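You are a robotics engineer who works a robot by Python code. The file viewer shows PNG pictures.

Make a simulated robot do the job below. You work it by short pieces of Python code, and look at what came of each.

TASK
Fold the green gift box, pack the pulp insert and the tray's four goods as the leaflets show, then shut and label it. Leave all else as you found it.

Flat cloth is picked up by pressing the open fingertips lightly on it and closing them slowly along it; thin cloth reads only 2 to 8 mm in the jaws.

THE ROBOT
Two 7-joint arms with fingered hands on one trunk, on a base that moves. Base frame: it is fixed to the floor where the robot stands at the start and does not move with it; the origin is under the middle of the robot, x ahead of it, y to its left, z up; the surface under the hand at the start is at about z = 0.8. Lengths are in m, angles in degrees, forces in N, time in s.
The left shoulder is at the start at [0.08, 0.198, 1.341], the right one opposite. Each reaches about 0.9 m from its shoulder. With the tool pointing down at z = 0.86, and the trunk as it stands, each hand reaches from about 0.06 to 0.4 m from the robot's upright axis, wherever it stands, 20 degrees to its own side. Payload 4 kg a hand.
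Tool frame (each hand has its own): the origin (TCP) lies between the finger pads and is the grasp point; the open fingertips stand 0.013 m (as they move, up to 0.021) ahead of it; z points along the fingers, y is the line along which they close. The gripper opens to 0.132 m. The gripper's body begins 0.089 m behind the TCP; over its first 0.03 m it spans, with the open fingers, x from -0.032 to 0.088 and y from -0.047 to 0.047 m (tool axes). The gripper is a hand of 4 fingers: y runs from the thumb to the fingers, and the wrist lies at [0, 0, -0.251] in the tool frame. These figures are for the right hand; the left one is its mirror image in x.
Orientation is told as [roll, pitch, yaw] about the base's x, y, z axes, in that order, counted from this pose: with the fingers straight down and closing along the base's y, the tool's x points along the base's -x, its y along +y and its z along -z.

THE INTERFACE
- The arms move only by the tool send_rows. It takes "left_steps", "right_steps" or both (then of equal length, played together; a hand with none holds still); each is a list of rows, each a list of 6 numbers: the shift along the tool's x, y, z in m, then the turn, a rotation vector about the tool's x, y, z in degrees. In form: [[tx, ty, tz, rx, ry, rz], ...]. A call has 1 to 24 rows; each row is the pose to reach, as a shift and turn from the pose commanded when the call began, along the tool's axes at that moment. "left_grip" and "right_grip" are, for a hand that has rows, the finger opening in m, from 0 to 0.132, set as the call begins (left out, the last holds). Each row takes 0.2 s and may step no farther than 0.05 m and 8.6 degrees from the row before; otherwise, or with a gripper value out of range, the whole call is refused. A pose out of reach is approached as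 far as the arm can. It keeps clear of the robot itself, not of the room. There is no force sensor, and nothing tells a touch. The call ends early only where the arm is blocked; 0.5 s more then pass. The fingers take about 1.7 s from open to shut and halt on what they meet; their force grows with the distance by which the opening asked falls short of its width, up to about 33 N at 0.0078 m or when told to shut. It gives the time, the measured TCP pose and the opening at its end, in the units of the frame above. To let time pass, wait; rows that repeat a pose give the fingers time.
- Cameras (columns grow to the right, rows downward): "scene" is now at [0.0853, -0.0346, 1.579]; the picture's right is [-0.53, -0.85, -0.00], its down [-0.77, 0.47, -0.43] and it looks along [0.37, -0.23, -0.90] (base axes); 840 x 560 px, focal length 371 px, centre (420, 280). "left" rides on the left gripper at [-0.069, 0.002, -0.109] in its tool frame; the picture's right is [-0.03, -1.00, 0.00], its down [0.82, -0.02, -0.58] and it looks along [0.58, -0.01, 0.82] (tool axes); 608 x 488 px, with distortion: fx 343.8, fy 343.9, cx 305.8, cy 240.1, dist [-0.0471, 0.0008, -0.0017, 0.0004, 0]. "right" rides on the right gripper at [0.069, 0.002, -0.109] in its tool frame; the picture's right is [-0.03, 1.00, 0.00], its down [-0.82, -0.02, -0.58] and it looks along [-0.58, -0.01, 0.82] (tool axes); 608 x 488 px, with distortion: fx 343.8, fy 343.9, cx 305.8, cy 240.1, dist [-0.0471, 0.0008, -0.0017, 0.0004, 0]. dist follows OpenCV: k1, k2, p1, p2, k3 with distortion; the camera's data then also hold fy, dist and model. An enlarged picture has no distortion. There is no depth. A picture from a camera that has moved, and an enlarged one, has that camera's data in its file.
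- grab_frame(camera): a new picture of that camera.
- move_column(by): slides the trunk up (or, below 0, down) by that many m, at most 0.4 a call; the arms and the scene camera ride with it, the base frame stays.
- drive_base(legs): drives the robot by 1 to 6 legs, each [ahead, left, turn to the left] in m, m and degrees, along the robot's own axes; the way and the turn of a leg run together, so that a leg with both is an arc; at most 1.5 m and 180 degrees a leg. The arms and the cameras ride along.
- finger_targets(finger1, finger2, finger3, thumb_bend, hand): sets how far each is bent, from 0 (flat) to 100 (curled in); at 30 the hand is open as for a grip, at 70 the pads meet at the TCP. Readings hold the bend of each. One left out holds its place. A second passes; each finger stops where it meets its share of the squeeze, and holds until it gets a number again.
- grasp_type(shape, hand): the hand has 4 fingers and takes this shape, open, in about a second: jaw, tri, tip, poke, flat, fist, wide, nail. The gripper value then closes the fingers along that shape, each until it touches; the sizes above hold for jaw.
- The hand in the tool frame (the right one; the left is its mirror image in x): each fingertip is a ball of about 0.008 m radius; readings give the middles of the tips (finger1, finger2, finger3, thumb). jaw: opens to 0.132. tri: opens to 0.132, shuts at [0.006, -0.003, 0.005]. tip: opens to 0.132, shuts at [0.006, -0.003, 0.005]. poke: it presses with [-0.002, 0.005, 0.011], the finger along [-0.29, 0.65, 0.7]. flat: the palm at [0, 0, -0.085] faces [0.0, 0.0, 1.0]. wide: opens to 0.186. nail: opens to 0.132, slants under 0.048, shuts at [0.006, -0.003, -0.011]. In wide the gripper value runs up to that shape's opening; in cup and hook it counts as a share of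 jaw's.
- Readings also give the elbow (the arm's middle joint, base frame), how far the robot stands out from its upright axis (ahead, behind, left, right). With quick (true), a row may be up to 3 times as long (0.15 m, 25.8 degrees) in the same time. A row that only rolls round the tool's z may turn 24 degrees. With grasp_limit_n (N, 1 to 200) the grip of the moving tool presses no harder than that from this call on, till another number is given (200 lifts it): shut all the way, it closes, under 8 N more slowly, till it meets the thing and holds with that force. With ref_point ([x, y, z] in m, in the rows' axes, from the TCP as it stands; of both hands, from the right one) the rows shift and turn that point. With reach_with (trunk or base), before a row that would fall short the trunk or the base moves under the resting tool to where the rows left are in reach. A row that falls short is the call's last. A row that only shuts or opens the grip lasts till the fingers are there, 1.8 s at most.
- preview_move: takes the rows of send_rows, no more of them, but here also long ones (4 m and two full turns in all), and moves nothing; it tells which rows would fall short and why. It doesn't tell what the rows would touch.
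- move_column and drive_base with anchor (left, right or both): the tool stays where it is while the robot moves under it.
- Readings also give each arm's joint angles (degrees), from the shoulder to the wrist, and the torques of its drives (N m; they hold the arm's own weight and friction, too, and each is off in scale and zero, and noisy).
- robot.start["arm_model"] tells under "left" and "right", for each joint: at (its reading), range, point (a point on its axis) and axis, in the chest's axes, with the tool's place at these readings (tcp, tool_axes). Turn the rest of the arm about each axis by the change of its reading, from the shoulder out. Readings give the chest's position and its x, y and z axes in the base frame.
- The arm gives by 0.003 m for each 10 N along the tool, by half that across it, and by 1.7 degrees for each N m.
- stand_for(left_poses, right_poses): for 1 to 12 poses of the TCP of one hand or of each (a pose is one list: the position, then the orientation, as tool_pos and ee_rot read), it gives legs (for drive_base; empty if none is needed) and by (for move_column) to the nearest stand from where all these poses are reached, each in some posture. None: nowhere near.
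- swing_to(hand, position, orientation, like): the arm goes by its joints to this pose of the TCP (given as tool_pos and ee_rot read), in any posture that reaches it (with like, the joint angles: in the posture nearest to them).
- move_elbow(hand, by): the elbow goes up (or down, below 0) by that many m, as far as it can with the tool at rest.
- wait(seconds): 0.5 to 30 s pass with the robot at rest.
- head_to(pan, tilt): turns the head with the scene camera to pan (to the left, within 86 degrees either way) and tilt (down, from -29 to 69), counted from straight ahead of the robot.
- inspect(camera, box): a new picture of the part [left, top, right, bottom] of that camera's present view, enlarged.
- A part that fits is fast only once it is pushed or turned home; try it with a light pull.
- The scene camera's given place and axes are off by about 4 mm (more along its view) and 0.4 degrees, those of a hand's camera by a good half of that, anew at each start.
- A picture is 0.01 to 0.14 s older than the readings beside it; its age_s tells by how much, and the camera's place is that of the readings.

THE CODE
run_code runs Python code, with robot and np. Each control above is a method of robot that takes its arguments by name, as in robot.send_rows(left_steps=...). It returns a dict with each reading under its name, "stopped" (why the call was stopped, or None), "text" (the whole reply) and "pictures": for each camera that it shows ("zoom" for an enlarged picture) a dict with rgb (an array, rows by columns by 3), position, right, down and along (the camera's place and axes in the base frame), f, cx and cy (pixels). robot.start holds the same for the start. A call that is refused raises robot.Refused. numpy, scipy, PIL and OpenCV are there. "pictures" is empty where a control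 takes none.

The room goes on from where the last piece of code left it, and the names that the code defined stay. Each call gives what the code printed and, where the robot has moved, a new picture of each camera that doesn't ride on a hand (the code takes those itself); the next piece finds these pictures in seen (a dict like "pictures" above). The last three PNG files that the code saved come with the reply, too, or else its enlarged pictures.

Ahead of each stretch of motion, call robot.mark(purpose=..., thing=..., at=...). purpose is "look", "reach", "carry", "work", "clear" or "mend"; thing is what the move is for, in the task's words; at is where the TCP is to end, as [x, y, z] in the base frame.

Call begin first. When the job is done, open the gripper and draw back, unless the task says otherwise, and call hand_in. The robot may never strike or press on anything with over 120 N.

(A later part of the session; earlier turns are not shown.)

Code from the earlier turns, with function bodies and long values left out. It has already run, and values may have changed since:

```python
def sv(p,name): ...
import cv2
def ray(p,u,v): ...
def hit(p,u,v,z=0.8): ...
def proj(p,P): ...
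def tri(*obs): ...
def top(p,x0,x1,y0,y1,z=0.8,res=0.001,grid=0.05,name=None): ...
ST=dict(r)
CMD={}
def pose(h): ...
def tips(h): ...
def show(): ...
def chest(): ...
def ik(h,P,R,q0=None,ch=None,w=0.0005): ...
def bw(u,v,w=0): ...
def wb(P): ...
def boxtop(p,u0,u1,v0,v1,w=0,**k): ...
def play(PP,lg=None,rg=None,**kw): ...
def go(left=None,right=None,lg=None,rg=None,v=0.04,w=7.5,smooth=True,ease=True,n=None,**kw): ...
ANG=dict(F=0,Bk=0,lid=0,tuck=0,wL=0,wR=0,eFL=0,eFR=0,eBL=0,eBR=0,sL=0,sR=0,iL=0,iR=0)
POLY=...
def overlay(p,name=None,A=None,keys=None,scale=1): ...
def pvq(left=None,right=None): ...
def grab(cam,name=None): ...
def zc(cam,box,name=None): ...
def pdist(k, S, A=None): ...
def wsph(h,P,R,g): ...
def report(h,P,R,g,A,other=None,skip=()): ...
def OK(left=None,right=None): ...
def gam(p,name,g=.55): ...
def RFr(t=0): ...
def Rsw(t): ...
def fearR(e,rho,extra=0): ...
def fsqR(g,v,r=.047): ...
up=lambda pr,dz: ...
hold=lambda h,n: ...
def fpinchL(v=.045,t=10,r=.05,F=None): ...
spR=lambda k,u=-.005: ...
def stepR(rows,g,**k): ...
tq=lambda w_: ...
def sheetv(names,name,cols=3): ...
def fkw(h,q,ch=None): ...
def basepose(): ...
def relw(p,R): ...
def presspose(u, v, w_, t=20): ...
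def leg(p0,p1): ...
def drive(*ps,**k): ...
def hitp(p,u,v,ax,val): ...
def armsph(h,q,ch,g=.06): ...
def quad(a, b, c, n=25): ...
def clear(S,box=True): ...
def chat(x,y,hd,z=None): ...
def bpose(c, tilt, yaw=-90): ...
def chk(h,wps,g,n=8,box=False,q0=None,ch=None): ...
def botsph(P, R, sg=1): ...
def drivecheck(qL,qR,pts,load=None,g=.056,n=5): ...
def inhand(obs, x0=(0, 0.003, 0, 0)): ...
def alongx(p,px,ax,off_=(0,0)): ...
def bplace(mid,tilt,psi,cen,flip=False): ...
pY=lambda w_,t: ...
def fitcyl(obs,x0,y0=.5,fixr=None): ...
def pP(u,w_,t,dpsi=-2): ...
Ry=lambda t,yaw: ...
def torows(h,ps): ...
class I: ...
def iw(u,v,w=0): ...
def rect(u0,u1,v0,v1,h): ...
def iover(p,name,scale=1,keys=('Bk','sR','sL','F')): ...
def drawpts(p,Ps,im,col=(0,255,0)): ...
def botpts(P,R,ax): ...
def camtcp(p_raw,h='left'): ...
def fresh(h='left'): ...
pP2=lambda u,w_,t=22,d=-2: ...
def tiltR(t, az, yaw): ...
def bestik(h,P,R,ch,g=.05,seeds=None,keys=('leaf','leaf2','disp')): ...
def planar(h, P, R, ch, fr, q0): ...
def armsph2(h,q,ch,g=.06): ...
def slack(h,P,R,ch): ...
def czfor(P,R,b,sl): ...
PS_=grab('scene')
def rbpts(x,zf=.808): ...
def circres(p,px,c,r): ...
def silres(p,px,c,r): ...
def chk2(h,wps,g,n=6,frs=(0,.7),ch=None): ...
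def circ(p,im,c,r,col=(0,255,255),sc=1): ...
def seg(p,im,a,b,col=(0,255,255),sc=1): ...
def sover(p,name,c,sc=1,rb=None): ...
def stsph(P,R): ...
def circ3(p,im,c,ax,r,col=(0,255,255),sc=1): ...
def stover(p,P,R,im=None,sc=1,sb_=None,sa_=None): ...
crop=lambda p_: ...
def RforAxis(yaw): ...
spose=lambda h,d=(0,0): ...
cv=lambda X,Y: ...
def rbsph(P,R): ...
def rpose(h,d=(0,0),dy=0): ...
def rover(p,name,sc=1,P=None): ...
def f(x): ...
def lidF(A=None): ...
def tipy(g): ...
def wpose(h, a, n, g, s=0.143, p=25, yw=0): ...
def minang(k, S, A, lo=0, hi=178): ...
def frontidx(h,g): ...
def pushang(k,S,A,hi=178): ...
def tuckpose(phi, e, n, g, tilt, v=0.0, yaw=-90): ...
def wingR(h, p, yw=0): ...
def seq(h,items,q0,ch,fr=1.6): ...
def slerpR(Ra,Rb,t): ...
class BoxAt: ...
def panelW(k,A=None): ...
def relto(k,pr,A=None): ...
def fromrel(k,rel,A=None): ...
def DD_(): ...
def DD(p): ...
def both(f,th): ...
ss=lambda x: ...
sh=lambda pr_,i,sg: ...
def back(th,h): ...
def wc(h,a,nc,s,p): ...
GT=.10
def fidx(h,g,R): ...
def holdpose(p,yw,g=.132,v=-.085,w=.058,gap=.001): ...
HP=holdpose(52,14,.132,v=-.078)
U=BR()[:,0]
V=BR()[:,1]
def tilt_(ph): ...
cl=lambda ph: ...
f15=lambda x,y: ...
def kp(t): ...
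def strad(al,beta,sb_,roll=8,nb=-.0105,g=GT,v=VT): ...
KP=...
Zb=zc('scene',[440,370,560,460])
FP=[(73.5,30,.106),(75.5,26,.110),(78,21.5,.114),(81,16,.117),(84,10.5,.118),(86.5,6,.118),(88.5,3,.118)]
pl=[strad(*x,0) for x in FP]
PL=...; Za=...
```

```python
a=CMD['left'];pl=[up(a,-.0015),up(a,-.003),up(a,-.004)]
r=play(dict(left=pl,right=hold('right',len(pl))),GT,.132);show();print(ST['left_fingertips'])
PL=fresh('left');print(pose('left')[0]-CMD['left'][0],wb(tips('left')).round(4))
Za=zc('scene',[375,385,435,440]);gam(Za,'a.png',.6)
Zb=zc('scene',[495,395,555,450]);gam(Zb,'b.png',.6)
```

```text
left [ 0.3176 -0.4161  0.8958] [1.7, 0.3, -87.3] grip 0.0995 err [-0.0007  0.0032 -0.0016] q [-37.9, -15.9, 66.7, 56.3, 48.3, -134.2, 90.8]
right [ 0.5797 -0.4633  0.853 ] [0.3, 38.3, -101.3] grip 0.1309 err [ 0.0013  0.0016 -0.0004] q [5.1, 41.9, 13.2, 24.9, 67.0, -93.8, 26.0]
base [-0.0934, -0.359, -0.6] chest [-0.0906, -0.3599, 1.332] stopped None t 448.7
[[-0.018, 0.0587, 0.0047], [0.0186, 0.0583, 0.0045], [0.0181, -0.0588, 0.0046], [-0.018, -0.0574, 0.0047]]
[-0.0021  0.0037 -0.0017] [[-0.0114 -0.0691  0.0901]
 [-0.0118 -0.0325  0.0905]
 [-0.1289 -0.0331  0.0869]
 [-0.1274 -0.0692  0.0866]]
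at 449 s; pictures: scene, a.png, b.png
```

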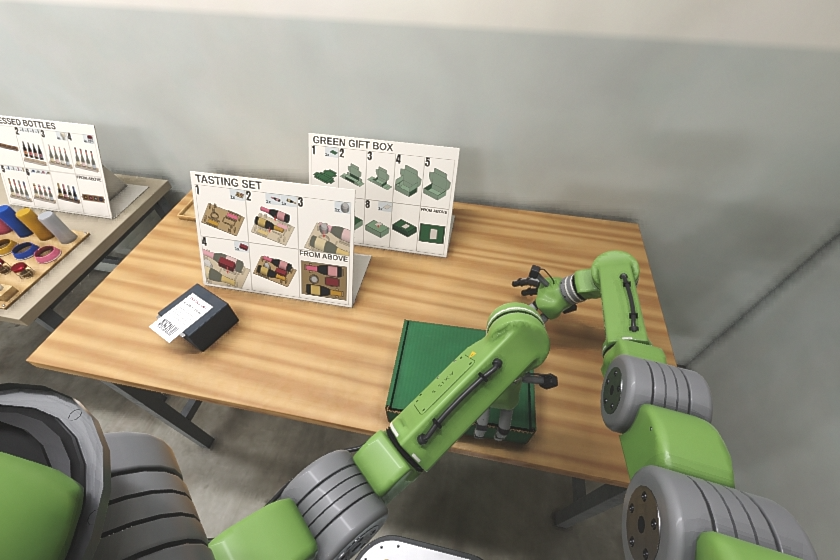

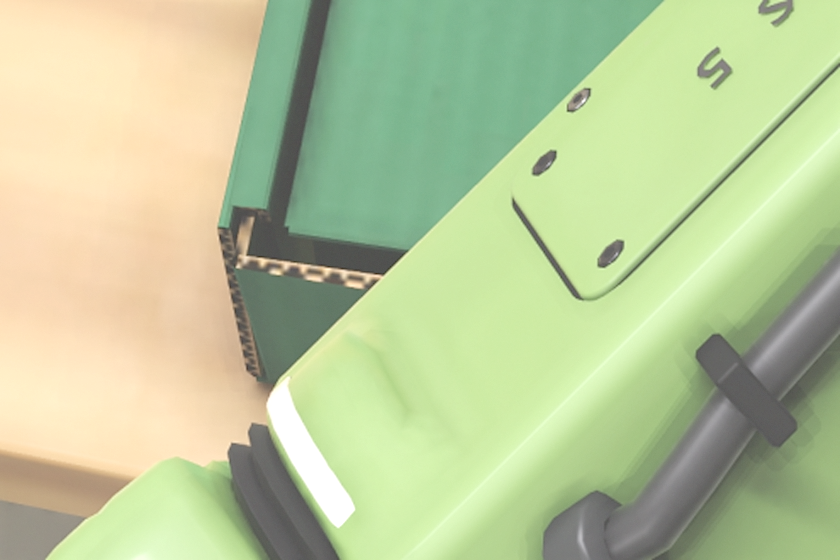

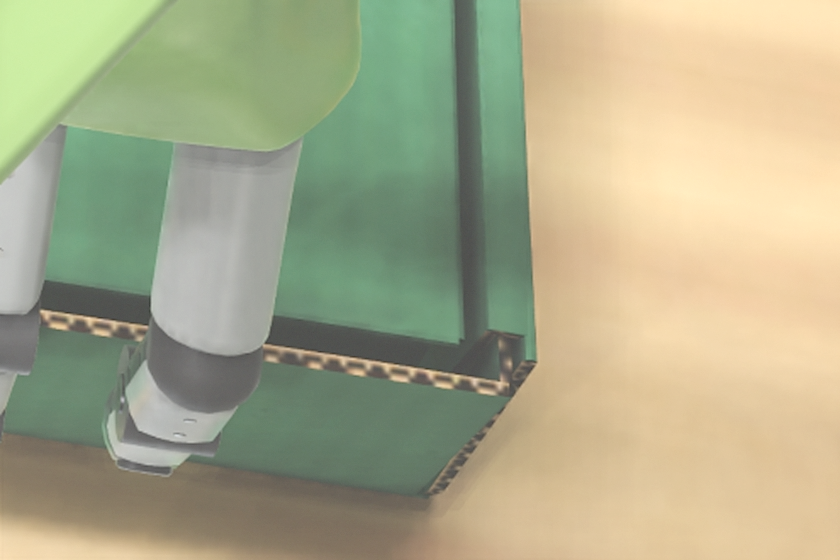

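```python
ZD1=zc('scene',[140,275,250,360]);sv(ZD1,'a.png')
Zl=zc('scene',[365,195,460,258]);sv(Zl,'b.png')
print(ZD1['position'])
```

```text
[ 0.0209 -0.345   1.5854]
at 449 s; pictures: a.png, b.png
```

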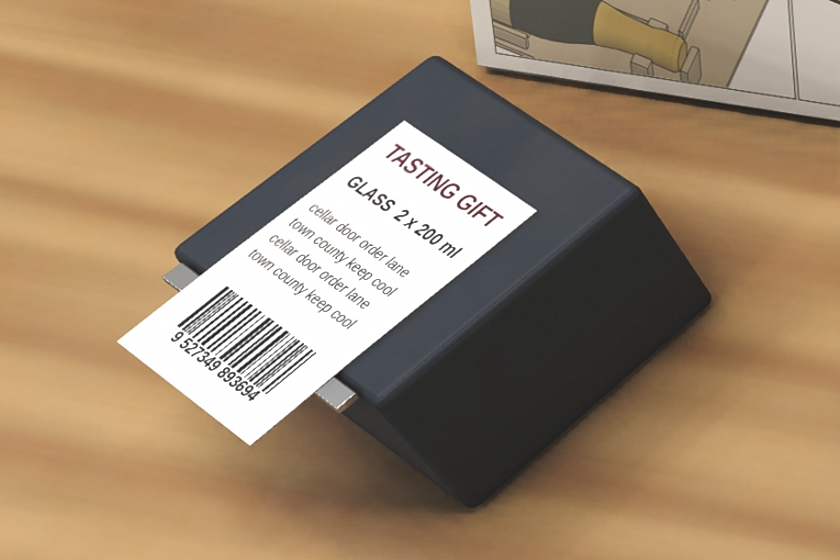

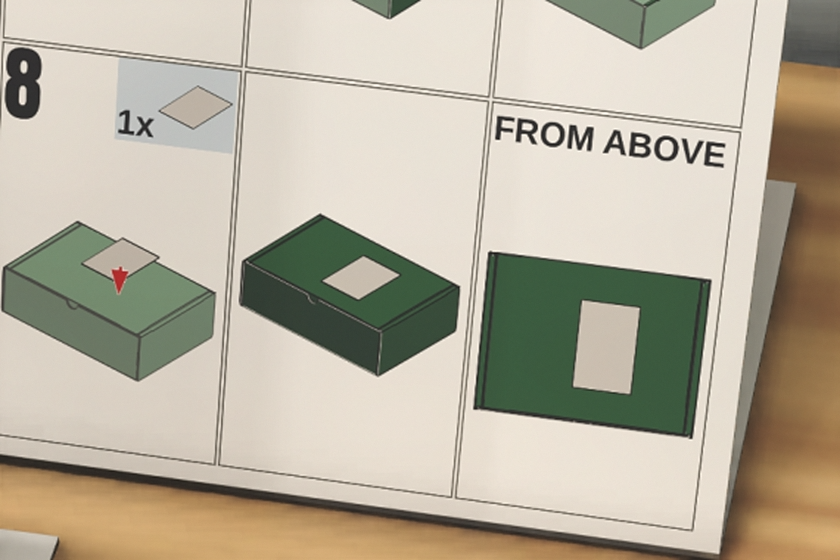

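```python
LP=[(117,343),(250,445),(537,210),(405,121)]
for z in(.885,.895,.905):
    C=np.array([hit(ZD1,*p,z) for p in LP]);print(z,C[:,:2].round(4).tolist(),np.linalg.norm(C-np.roll(C,-1,0),axis=1).round(4),np.degrees(np.arctan2(*(C[2]+C[3]-C[0]-C[1])[[1,0]])).round(1))
print('foot',hit(ZD1,472,508,.8005),hit(ZD1,712,303,.8005))
b=hit(ZD1,472,508,.8005);o,d=ray(ZD1,380,404);t=np.linalg.lstsq(np.c_[d,[0,0,-1]],b-o,rcond=None)[0];print('height',t[1])
print('peel',hit(ZD1,163,279,.893),hit(ZD1,338,409,.893))
H=cv2.getPerspectiveTransform(np.float32([(489,252),(711,280),(692,438),(474,409)]),np.float32([(.1035,.1425),(.1035,-.1425),(-.1035,-.1425),(-.1035,.1425)]))
Q=cv2.perspectiveTransform(np.float32([[(583,299),(640,307),(631,395),(573,387)]]),H)[0];print(Q.round(4),Q.mean(0))
sv(PS_,'a.png')
```

```text
0.885 [[0.3499, 0.3417], [0.3229, 0.2724], [0.428, 0.2317], [0.4554, 0.3011]] [0.0744 0.1128 0.0746 0.113 ] -21.1
0.895 [[0.3452, 0.3319], [0.3186, 0.2636], [0.4222, 0.2235], [0.4492, 0.2919]] [0.0733 0.1112 0.0736 0.1114] -21.1
0.905 [[0.3405, 0.3221], [0.3143, 0.2548], [0.4164, 0.2152], [0.443, 0.2827]] [0.0722 0.1095 0.0725 0.1098] -21.1
foot [0.3513 0.2515 0.8005] [0.4497 0.2106 0.8005]
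height 0.07046350339270022
peel [0.3723 0.3354 0.893 ] [0.3372 0.2453 0.893 ]
[[ 0.0585  0.0164]
 [ 0.0576 -0.0571]
 [-0.0578 -0.0582]
 [-0.0573  0.0172]] [ 0.0003 -0.0204]
at 449 s; pictures: a.png
```

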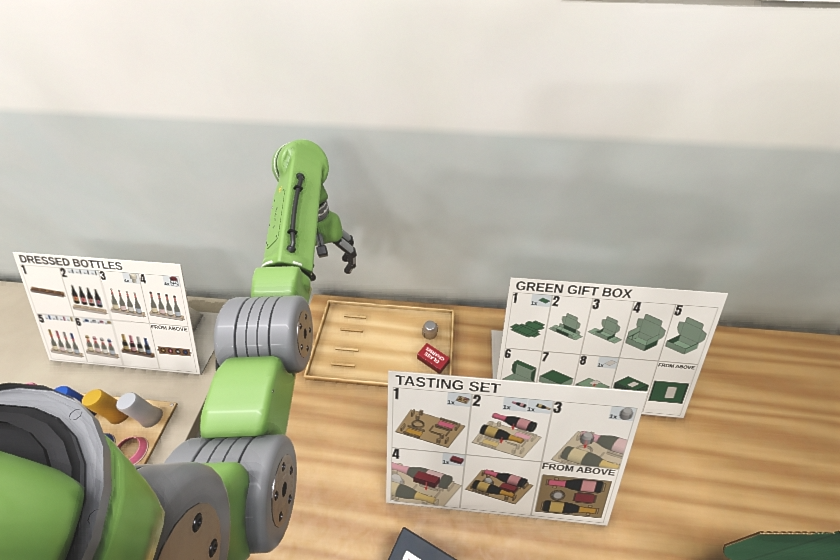

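```python
import inspect as _i
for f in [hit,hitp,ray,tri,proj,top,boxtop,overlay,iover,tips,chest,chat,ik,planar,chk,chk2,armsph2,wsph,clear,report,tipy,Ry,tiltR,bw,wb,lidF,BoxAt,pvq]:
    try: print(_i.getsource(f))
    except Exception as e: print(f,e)
show()
s=grab('scene','s.png');z=zc('scene',[340,260,640,490],'z.png');l=grab('left','l.png')
print(HP,U,V,ANG)
```

```text
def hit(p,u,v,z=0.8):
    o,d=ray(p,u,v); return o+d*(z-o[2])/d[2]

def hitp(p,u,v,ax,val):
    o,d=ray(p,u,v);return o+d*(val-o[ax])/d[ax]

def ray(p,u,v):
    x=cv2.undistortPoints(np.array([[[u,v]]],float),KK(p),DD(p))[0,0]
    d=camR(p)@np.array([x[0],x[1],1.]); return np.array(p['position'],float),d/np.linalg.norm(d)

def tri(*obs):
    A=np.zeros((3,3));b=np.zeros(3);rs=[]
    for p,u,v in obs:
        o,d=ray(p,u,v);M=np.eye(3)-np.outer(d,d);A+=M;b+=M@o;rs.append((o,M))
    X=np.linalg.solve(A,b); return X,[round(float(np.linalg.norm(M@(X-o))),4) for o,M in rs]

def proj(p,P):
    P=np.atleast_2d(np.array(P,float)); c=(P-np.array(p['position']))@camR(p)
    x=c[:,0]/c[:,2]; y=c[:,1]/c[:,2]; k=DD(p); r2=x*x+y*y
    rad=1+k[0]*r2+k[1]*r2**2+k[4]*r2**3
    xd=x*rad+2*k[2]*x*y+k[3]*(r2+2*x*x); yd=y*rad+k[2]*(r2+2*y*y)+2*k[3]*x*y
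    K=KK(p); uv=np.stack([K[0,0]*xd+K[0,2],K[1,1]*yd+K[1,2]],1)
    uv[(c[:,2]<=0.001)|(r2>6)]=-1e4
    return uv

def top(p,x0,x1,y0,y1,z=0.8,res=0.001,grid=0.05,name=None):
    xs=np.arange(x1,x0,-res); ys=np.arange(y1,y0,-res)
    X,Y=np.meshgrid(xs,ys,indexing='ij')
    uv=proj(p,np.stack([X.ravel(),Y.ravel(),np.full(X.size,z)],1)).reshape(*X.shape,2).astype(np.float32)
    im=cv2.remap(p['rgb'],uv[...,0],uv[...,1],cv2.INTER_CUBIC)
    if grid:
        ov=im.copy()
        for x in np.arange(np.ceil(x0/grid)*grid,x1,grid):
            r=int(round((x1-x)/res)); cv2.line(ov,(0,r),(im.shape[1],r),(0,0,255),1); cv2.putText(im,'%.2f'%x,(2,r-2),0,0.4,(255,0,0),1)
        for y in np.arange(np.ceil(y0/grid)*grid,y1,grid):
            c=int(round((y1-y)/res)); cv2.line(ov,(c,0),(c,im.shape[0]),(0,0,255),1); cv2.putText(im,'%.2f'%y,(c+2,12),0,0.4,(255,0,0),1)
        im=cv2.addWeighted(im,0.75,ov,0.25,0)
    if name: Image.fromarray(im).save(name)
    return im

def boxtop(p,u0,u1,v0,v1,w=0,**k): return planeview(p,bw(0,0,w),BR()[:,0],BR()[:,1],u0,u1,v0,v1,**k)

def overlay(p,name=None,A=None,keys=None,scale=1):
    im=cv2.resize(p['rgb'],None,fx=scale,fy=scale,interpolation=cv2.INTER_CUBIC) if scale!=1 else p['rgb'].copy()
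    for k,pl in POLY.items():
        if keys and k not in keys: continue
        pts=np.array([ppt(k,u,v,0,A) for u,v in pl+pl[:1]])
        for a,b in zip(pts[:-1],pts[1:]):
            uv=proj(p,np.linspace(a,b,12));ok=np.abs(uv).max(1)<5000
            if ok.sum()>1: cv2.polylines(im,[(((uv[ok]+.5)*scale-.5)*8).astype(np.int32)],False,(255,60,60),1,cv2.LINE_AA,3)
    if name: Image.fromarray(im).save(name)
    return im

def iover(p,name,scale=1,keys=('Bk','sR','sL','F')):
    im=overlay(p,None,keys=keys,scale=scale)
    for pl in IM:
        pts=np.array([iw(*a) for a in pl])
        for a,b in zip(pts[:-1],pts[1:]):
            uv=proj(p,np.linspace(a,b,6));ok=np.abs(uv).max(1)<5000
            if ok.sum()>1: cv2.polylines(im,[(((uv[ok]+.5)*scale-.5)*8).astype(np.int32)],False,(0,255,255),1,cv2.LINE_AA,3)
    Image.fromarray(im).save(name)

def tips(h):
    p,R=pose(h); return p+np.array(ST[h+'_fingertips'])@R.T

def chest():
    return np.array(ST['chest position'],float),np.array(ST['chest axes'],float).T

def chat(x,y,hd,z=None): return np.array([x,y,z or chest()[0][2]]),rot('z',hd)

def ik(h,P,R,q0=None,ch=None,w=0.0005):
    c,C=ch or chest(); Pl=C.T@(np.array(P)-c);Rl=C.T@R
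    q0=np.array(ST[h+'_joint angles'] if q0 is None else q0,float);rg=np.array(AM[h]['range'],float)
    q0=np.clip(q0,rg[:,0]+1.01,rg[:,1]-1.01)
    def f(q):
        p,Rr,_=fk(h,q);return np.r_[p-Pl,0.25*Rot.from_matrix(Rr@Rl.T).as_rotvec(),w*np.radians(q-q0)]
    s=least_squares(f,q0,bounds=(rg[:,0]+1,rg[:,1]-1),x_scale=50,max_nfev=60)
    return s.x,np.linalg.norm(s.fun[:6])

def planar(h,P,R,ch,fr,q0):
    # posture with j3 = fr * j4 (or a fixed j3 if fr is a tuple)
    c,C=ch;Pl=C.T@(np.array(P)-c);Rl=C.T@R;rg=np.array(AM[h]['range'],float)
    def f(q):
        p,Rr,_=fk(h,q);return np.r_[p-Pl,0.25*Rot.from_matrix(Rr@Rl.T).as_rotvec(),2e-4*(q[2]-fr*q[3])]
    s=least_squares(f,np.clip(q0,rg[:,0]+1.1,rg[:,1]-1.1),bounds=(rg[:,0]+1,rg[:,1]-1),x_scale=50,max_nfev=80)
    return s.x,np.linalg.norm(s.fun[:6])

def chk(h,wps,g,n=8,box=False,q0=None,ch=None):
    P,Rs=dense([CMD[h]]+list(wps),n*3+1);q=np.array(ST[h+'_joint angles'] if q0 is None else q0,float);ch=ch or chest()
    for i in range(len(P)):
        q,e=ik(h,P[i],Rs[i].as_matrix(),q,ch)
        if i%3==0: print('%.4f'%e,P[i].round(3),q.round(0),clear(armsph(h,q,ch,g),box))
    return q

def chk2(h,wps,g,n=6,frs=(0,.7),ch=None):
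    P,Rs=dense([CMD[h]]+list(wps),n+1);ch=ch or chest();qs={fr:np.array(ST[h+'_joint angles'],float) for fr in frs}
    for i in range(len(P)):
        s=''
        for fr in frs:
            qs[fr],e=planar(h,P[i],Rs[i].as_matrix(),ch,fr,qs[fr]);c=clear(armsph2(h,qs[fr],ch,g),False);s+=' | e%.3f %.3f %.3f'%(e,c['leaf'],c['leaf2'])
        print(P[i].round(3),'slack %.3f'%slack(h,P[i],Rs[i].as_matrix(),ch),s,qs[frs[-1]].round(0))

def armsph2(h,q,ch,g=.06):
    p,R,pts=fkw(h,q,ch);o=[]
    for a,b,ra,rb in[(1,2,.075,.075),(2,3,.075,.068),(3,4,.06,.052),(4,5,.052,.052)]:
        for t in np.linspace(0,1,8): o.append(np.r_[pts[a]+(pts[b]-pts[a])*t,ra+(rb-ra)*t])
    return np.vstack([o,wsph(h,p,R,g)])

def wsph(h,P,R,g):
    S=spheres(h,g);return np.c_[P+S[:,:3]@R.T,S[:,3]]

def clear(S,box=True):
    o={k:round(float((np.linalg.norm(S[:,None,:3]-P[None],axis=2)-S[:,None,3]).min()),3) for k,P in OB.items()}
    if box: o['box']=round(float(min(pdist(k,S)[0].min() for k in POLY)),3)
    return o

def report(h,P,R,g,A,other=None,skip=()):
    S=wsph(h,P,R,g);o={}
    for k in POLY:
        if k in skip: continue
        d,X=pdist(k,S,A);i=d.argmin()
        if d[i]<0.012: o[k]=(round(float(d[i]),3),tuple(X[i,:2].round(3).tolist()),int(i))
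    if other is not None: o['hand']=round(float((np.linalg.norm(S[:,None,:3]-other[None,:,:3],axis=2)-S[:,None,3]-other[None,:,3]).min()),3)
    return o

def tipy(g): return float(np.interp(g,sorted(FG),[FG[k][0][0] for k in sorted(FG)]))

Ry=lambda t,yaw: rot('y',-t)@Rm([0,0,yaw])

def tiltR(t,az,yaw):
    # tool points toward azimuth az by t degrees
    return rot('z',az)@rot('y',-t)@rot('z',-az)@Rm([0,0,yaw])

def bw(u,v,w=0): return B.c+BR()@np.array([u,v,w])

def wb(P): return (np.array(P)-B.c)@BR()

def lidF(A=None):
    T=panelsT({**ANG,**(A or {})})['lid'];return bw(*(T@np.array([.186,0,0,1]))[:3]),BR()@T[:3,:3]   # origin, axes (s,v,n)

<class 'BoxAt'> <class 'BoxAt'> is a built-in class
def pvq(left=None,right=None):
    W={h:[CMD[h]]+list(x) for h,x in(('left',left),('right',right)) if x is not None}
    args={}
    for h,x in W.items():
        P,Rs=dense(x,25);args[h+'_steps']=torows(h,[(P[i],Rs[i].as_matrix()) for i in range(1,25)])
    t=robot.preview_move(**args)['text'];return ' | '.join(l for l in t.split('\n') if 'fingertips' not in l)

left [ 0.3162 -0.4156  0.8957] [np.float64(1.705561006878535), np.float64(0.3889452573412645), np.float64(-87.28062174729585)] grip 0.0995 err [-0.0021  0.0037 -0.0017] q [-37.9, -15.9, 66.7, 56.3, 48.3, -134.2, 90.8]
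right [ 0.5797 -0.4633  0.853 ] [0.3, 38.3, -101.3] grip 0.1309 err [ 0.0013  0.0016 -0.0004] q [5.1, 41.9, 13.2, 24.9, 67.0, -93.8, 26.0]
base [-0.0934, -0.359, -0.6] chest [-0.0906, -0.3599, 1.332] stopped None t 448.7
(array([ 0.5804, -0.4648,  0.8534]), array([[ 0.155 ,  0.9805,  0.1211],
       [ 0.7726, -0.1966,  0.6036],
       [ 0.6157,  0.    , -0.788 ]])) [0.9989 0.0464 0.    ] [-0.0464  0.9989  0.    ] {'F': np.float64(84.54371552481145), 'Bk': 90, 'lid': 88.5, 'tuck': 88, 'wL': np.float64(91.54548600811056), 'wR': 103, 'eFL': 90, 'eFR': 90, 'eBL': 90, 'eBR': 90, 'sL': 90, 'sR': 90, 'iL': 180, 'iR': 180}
at 449 s; pictures: s.png, z.png, l.png
```

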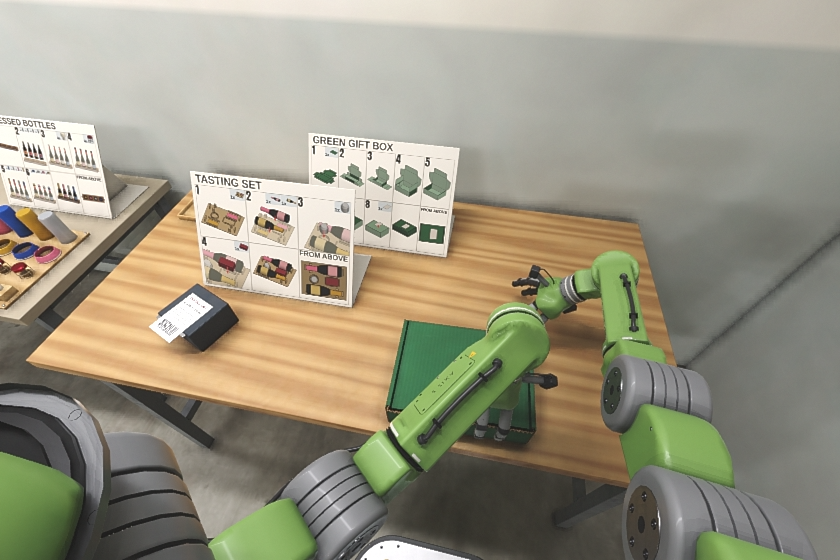

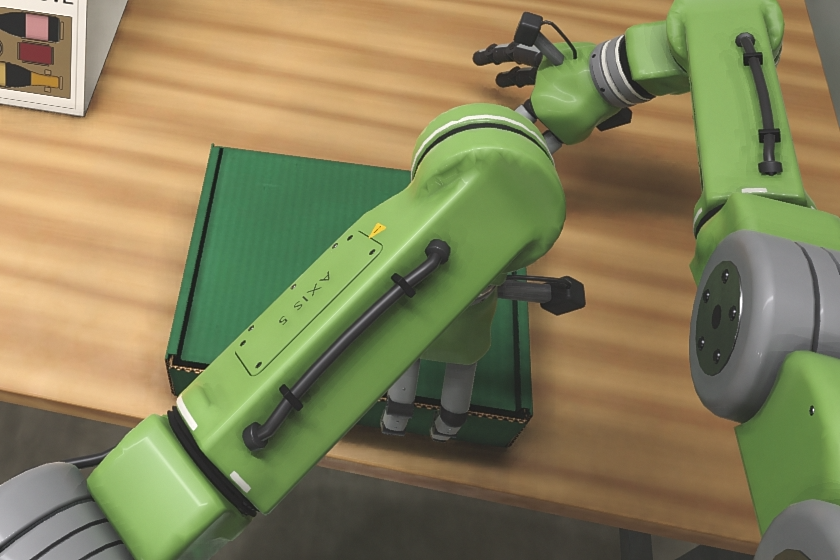

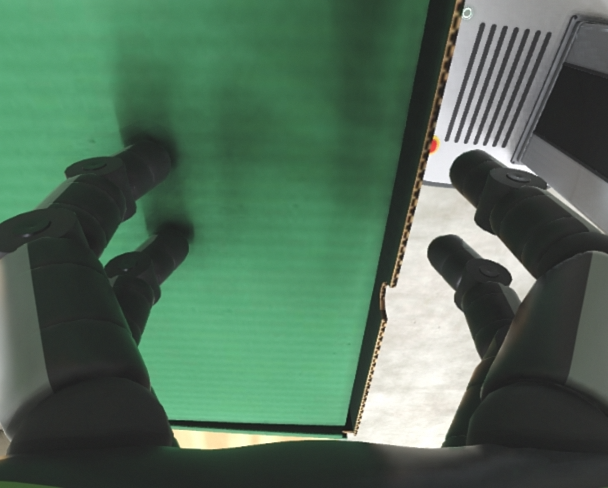

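```python
z1=zc('scene',[350,190,460,263],'z1.png');z2=zc('scene',[140,275,250,360],'z2.png');z3=zc('scene',[405,205,460,250],'z3.png')
```

```text
at 449 s; pictures: z1.png, z2.png, z3.png
```

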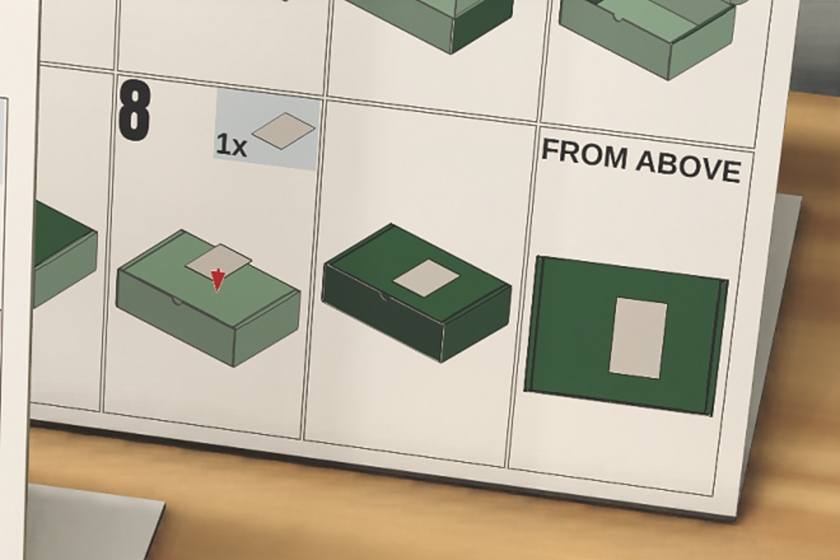

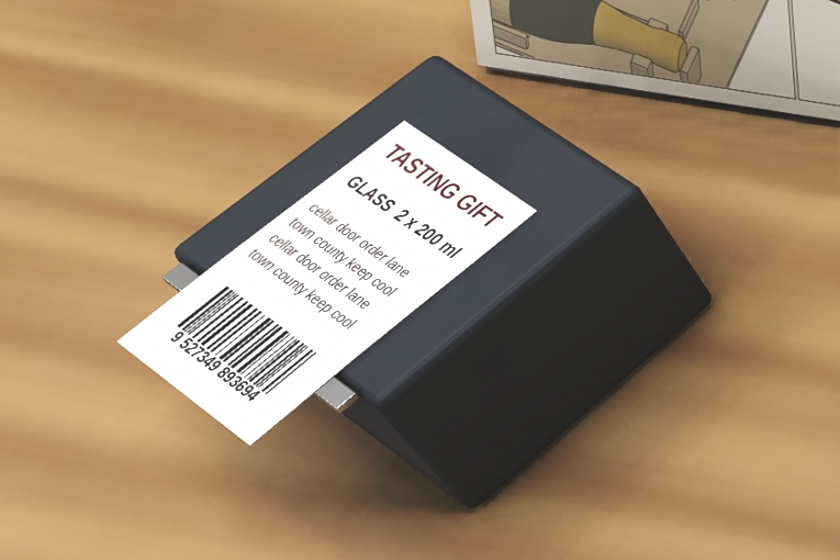

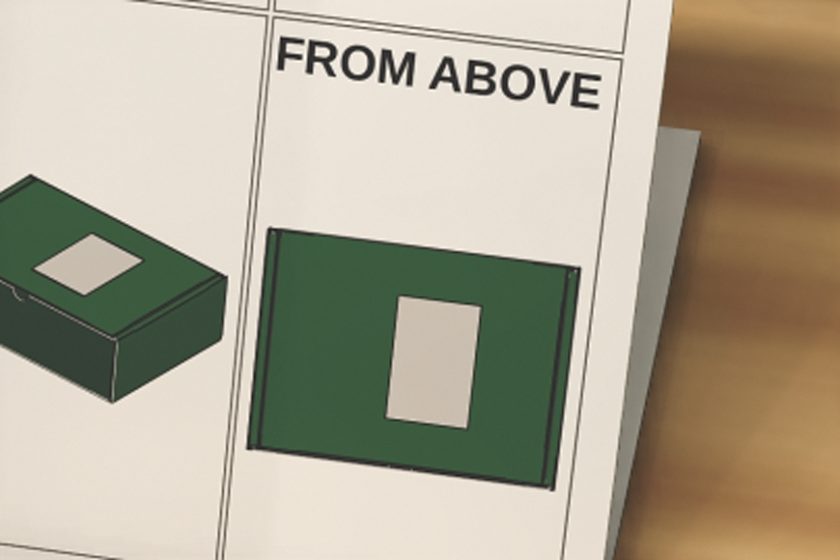

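```python
p=CMD['left'];tgt=up(p,.04)
robot.mark(purpose='clear',thing='gift box lid',at=tgt[0].round(3).tolist())
if OK(left=[tgt]):
    go(left=[tgt],v=.012)
    l=fresh('left');sv(l,'l.png');z=zc('scene',[340,260,640,490],'z.png');overlay(z,'zo.png',A={'lid':90},keys=['lid','F','sL','sR']);show()
```

```text
every row is in reach
left [ 0.3159 -0.417   0.9341] [np.float64(1.3541499010249447), np.float64(0.3874267439005337), np.float64(-87.30945365547394)] grip 0.0992 err [-0.0024  0.0023 -0.0033] q [-37.9, -17.3, 75.1, 52.9, 53.6, -141.5, 95.9]
right [ 0.5798 -0.4633  0.8529] [0.3, 38.3, -101.3] grip 0.1309 err [ 0.0014  0.0016 -0.0005] q [5.1, 41.9, 13.2, 24.9, 67.0, -93.8, 26.0]
base [-0.0934, -0.359, -0.6] chest [-0.0904, -0.36, 1.332] stopped None t 450.1
at 450 s; pictures: scene, l.png, z.png, zo.png
```

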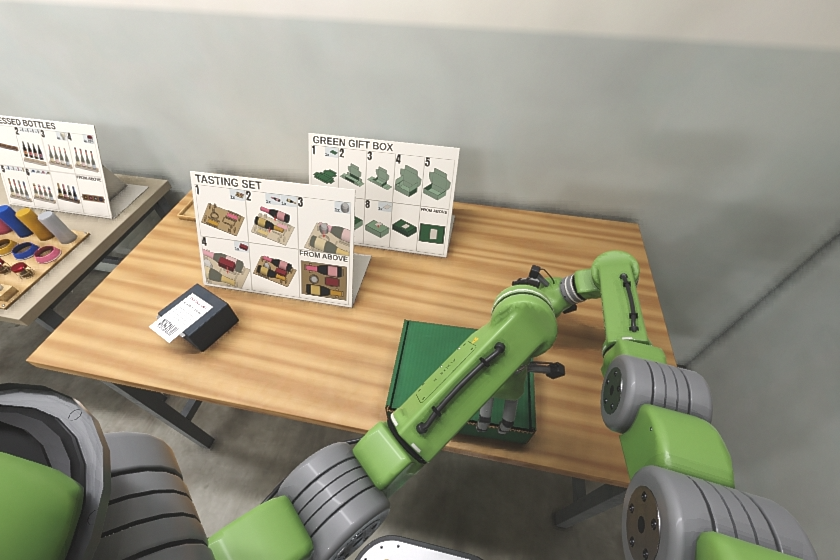

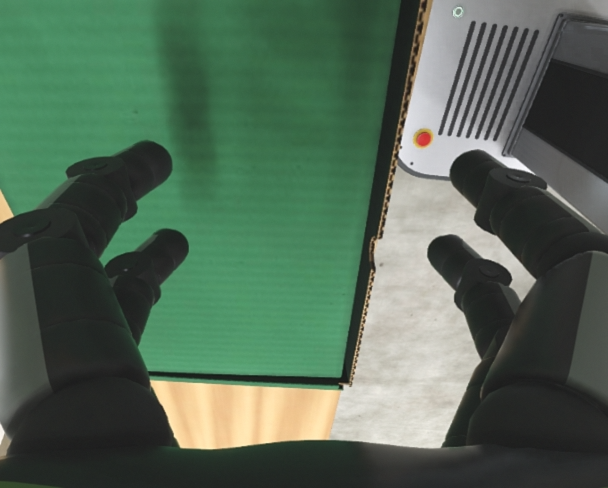

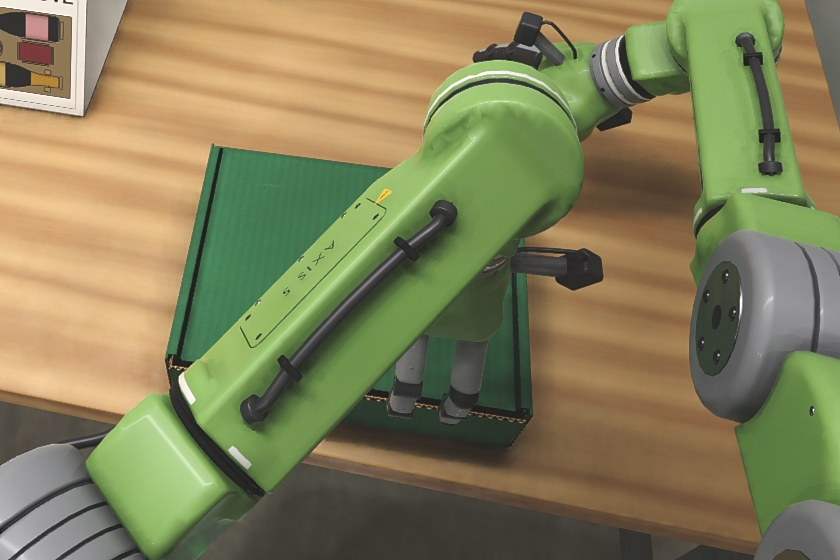

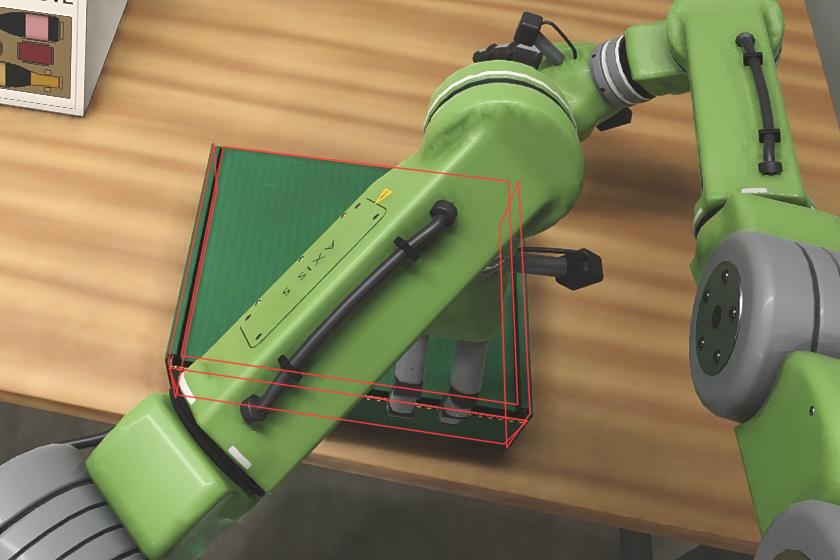

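```python
za=zc('scene',[378,385,438,425],'za.png');zb=zc('scene',[490,410,550,450],'zb.png');zl=zc('left',[270,310,390,406],'zl.png')
print(POLY['lid'],POLY['F'],POLY['tuck'])
```

```text
[(0.186, -0.1305), (0.186, 0.1305), (0.386, 0.1305), (0.386, -0.1305)] [(-0.102, -0.1375), (-0.102, 0.1375), (-0.185, 0.1375), (-0.185, -0.1375)] [(0.386, -0.125), (0.386, 0.125), (0.445, 0.125), (0.457, 0.119), (0.463, 0.105), (0.463, -0.105), (0.457, -0.119), (0.445, -0.125)]
at 450 s; pictures: za.png, zb.png, zl.png
```

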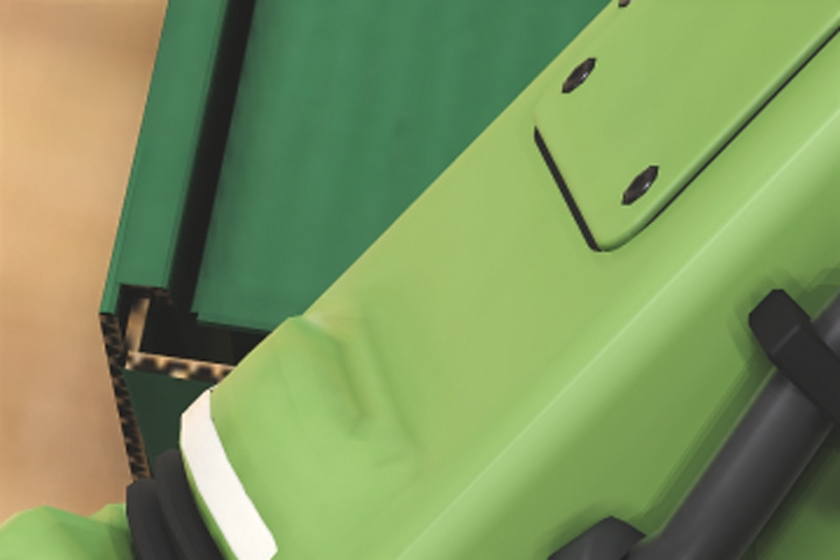

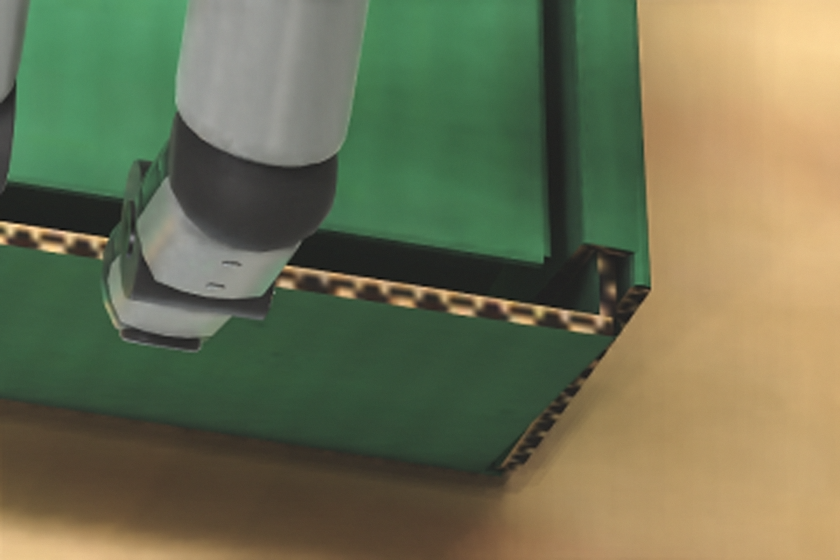

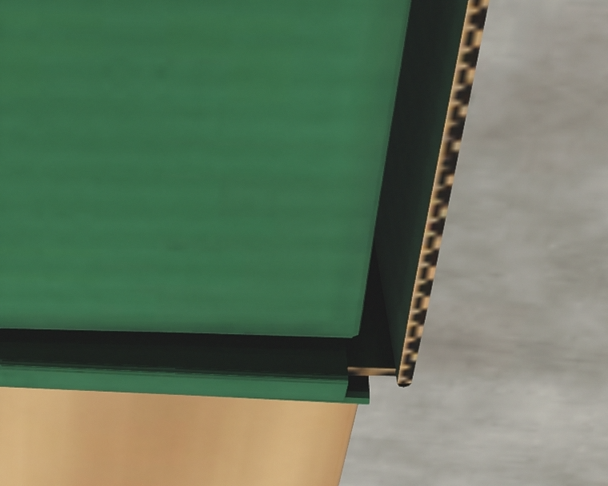

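```python
pics={k:v for k,v in list(globals().items()) if isinstance(v,dict) and 'rgb' in v}
for k,v in pics.items(): print(k,v['rgb'].shape,np.round(v['position'],3),round(float(v['f'])) if 'f' in v else None)
import os,time
fs=sorted([f for f in os.listdir('.') if f.endswith('.png')],key=os.path.getmtime);print([(f,int(time.time()-os.path.getmtime(f))) for f in fs])
```

```text
v (488, 608, 3) [ 0.401 -0.321  1.039] 344
L0 (488, 608, 3) [ 0.521 -0.071  1.086] 344
ZL (486, 608, 3) [ 0.277 -0.283  1.041] 3344
ZS (560, 840, 3) [0.109 0.019 1.599] 1385
ZR (486, 608, 3) [ 0.242 -0.445  1.072] 642
ZR2 (486, 608, 3) [ 0.242 -0.445  1.072] 644
ZR3 (486, 608, 3) [ 0.242 -0.445  1.072] 651
S2 (560, 840, 3) [ 0.074 -0.073  1.604] 371
ZS2 (560, 840, 3) [ 0.074 -0.073  1.604] 831
S3 (560, 840, 3) [ 0.008 -0.416  1.593] 371
ZLeaf (560, 840, 3) [ 0.008 -0.416  1.593] 2226
ZLeaf2 (560, 840, 3) [ 0.008 -0.416  1.593] 2226
ZS3 (560, 840, 3) [ 0.008 -0.416  1.593] 799
L3 (488, 608, 3) [ 0.423 -0.487  1.087] 344
R3 (488, 608, 3) [ 0.144 -0.864  1.074] 344
S0z (560, 840, 3) [ 0.085 -0.035  1.579] 866
s (560, 840, 3) [ 0.021 -0.345  1.585] 371
Lp (488, 608, 3) [ 0.233 -0.281  0.911] 344
Rp (488, 608, 3) [ 0.427 -0.669  0.96 ] 344
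Z (560, 840, 3) [ 0.022 -0.345  1.596] 866
Rp1 (488, 608, 3) [ 0.344 -0.621  0.947] 344
pL (488, 608, 3) [ 0.414 -0.319  0.948] 344
Z2 (560, 840, 3) [ 0.154 -0.046  1.633] 4156
PL (488, 608, 3) [ 0.319 -0.484  1.003] 344
ZR_ (486, 608, 3) [ 0.155 -0.596  1.083] 679
PLc (488, 608, 3) [0.87  0.422 1.011] 344
PRc (488, 608, 3) [ 0.234 -0.431  1.005] 344
Z3 (560, 840, 3) [ 0.019 -0.346  1.668] 3463
ZL2 (486, 608, 3) [ 0.28  -0.572  0.971] 1869
Z4 (560, 840, 3) [ 0.019 -0.346  1.668] 1484
ZI (560, 840, 3) [-0.064 -0.335  1.558] 1039
Z3b (560, 840, 3) [-0.163 -0.444  1.558] 5937
PLi (488, 608, 3) [ 0.311 -0.222  1.009] 344
Lc (488, 608, 3) [ 0.52  -0.07   1.086] 344
S5 (560, 840, 3) [-0.064 -0.336  1.558] 371
z (560, 840, 3) [ 0.021 -0.345  1.585] 903
S6 (560, 840, 3) [0.327 0.285 1.567] 371
ZT (560, 840, 3) [0.343 0.289 1.565] 1833
ZT2 (560, 840, 3) [0.41  0.278 1.637] 3247
PL1 (488, 608, 3) [0.897 0.424 0.941] 344
PL2 (488, 608, 3) [ 0.414 -0.319  0.948] 344
S7 (560, 840, 3) [-0.06  -0.298  1.567] 371
ZB (560, 840, 3) [-0.058 -0.315  1.565] 2968
PL3 (488, 608, 3) [ 0.345 -0.399  1.034] 344
Zy (560, 840, 3) [-0.061 -0.297  1.565] 1732
ZS_ (560, 840, 3) [0.342 0.289 1.565] 3778
Zw (560, 840, 3) [-0.058 -0.319  1.565] 2388
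p1 (488, 608, 3) [ 0.409 -0.319  0.949] 344
p2 (488, 608, 3) [ 0.401 -0.321  1.039] 344
ZB5 (560, 840, 3) [-0.058 -0.317  1.637] 1889
ZT1 (560, 840, 3) [0.41  0.278 1.637] 2187
PT1 (488, 608, 3) [0.878 0.512 1.139] 344
ZL6 (560, 840, 3) [0.41  0.278 1.637] 2833
ZL7 (560, 840, 3) [0.41  0.278 1.637] 2309
PS_ (560, 840, 3) [0.41  0.278 1.637] 371
PT2 (488, 608, 3) [0.876 0.281 1.02 ] 344
PT3 (488, 608, 3) [0.875 0.278 0.946] 344
PT4 (488, 608, 3) [0.874 0.279 0.944] 344
PT5 (488, 608, 3) [0.762 0.371 1.207] 344
PB1 (488, 608, 3) [ 0.336 -0.302  1.012] 344
PB2 (488, 608, 3) [ 0.34  -0.302  0.959] 344
PB3 (488, 608, 3) [ 0.339 -0.302  0.946] 344
PB4 (488, 608, 3) [ 0.341 -0.3    1.018] 344
ZB6 (560, 840, 3) [ 0.155 -0.045  1.674] 1662
ZT3 (560, 840, 3) [0.373 0.286 1.674] 3247
PR1 (488, 608, 3) [0.795 0.334 0.986] 344
PR2 (488, 608, 3) [0.794 0.332 0.942] 344
PR3 (488, 608, 3) [0.794 0.334 0.939] 344
PR4 (488, 608, 3) [0.699 0.443 1.22 ] 344
ZB7 (560, 840, 3) [ 0.018 -0.346  1.672] 903
PN1 (488, 608, 3) [ 0.332 -0.401  0.988] 344
PN2 (488, 608, 3) [ 0.334 -0.401  0.95 ] 344
PN3 (488, 608, 3) [ 0.332 -0.403  0.945] 344
PN4 (488, 608, 3) [ 0.331 -0.401  0.943] 344
PN5 (488, 608, 3) [ 0.332 -0.401  0.94 ] 344
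PN6 (488, 608, 3) [ 0.33  -0.402  1.029] 344
Z5 (560, 840, 3) [ 0.019 -0.346  1.668] 3101
Z6 (560, 840, 3) [ 0.019 -0.346  1.668] 2078
Z7 (560, 840, 3) [ 0.019 -0.346  1.668] 1385
PRr (488, 608, 3) [ 0.574 -0.475  0.984] 344
ZB8 (560, 840, 3) [ 0.022 -0.344  1.602] 1039
ZB9 (560, 840, 3) [ 0.023 -0.344  1.597] 1111
Za (560, 840, 3) [ 0.021 -0.345  1.585] 3778
Zb (560, 840, 3) [ 0.021 -0.345  1.585] 3778
Zc (560, 840, 3) [ 0.022 -0.345  1.596] 1598
ZD1 (560, 840, 3) [ 0.021 -0.345  1.585] 2444
Zl (560, 840, 3) [ 0.021 -0.345  1.585] 3281
l (488, 608, 3) [ 0.319 -0.486  1.042] 344
z1 (560, 840, 3) [ 0.021 -0.345  1.585] 2833
z2 (560, 840, 3) [ 0.021 -0.345  1.585] 2444
z3 (560, 840, 3) [ 0.021 -0.345  1.585] 4617
za (560, 840, 3) [ 0.021 -0.345  1.585] 5194
zb (560, 840, 3) [ 0.021 -0.345  1.585] 5194
zl (486, 608, 3) [ 0.319 -0.486  1.042] 1696
[('t0.png', 11473), ('t2.png', 10753), ('t3.png', 10753), ('t1.png', 10668), ('r2.png', 8616), ('r1.png', 8207), ('r.png', 7724), ('l1.png', 7573), ('d.png', 5007), ('c.png', 262), ('b.png', 222), ('a.png', 141), ('s.png', 88), ('z1.png', 75), ('z2.png', 74), ('z3.png', 72), ('l.png', 58), ('z.png', 57), ('zo.png', 56), ('za.png', 41), ('zb.png', 39), ('zl.png', 38)]
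at 450 s; pictures: none, as the robot has not moved
```

```python
for nm,k in(('a.png','ZI'),('b.png','Z7'),('c.png','Z')):
    sv(pics[k],nm)
```

```text
at 450 s; pictures: a.png, b.png, c.png
```

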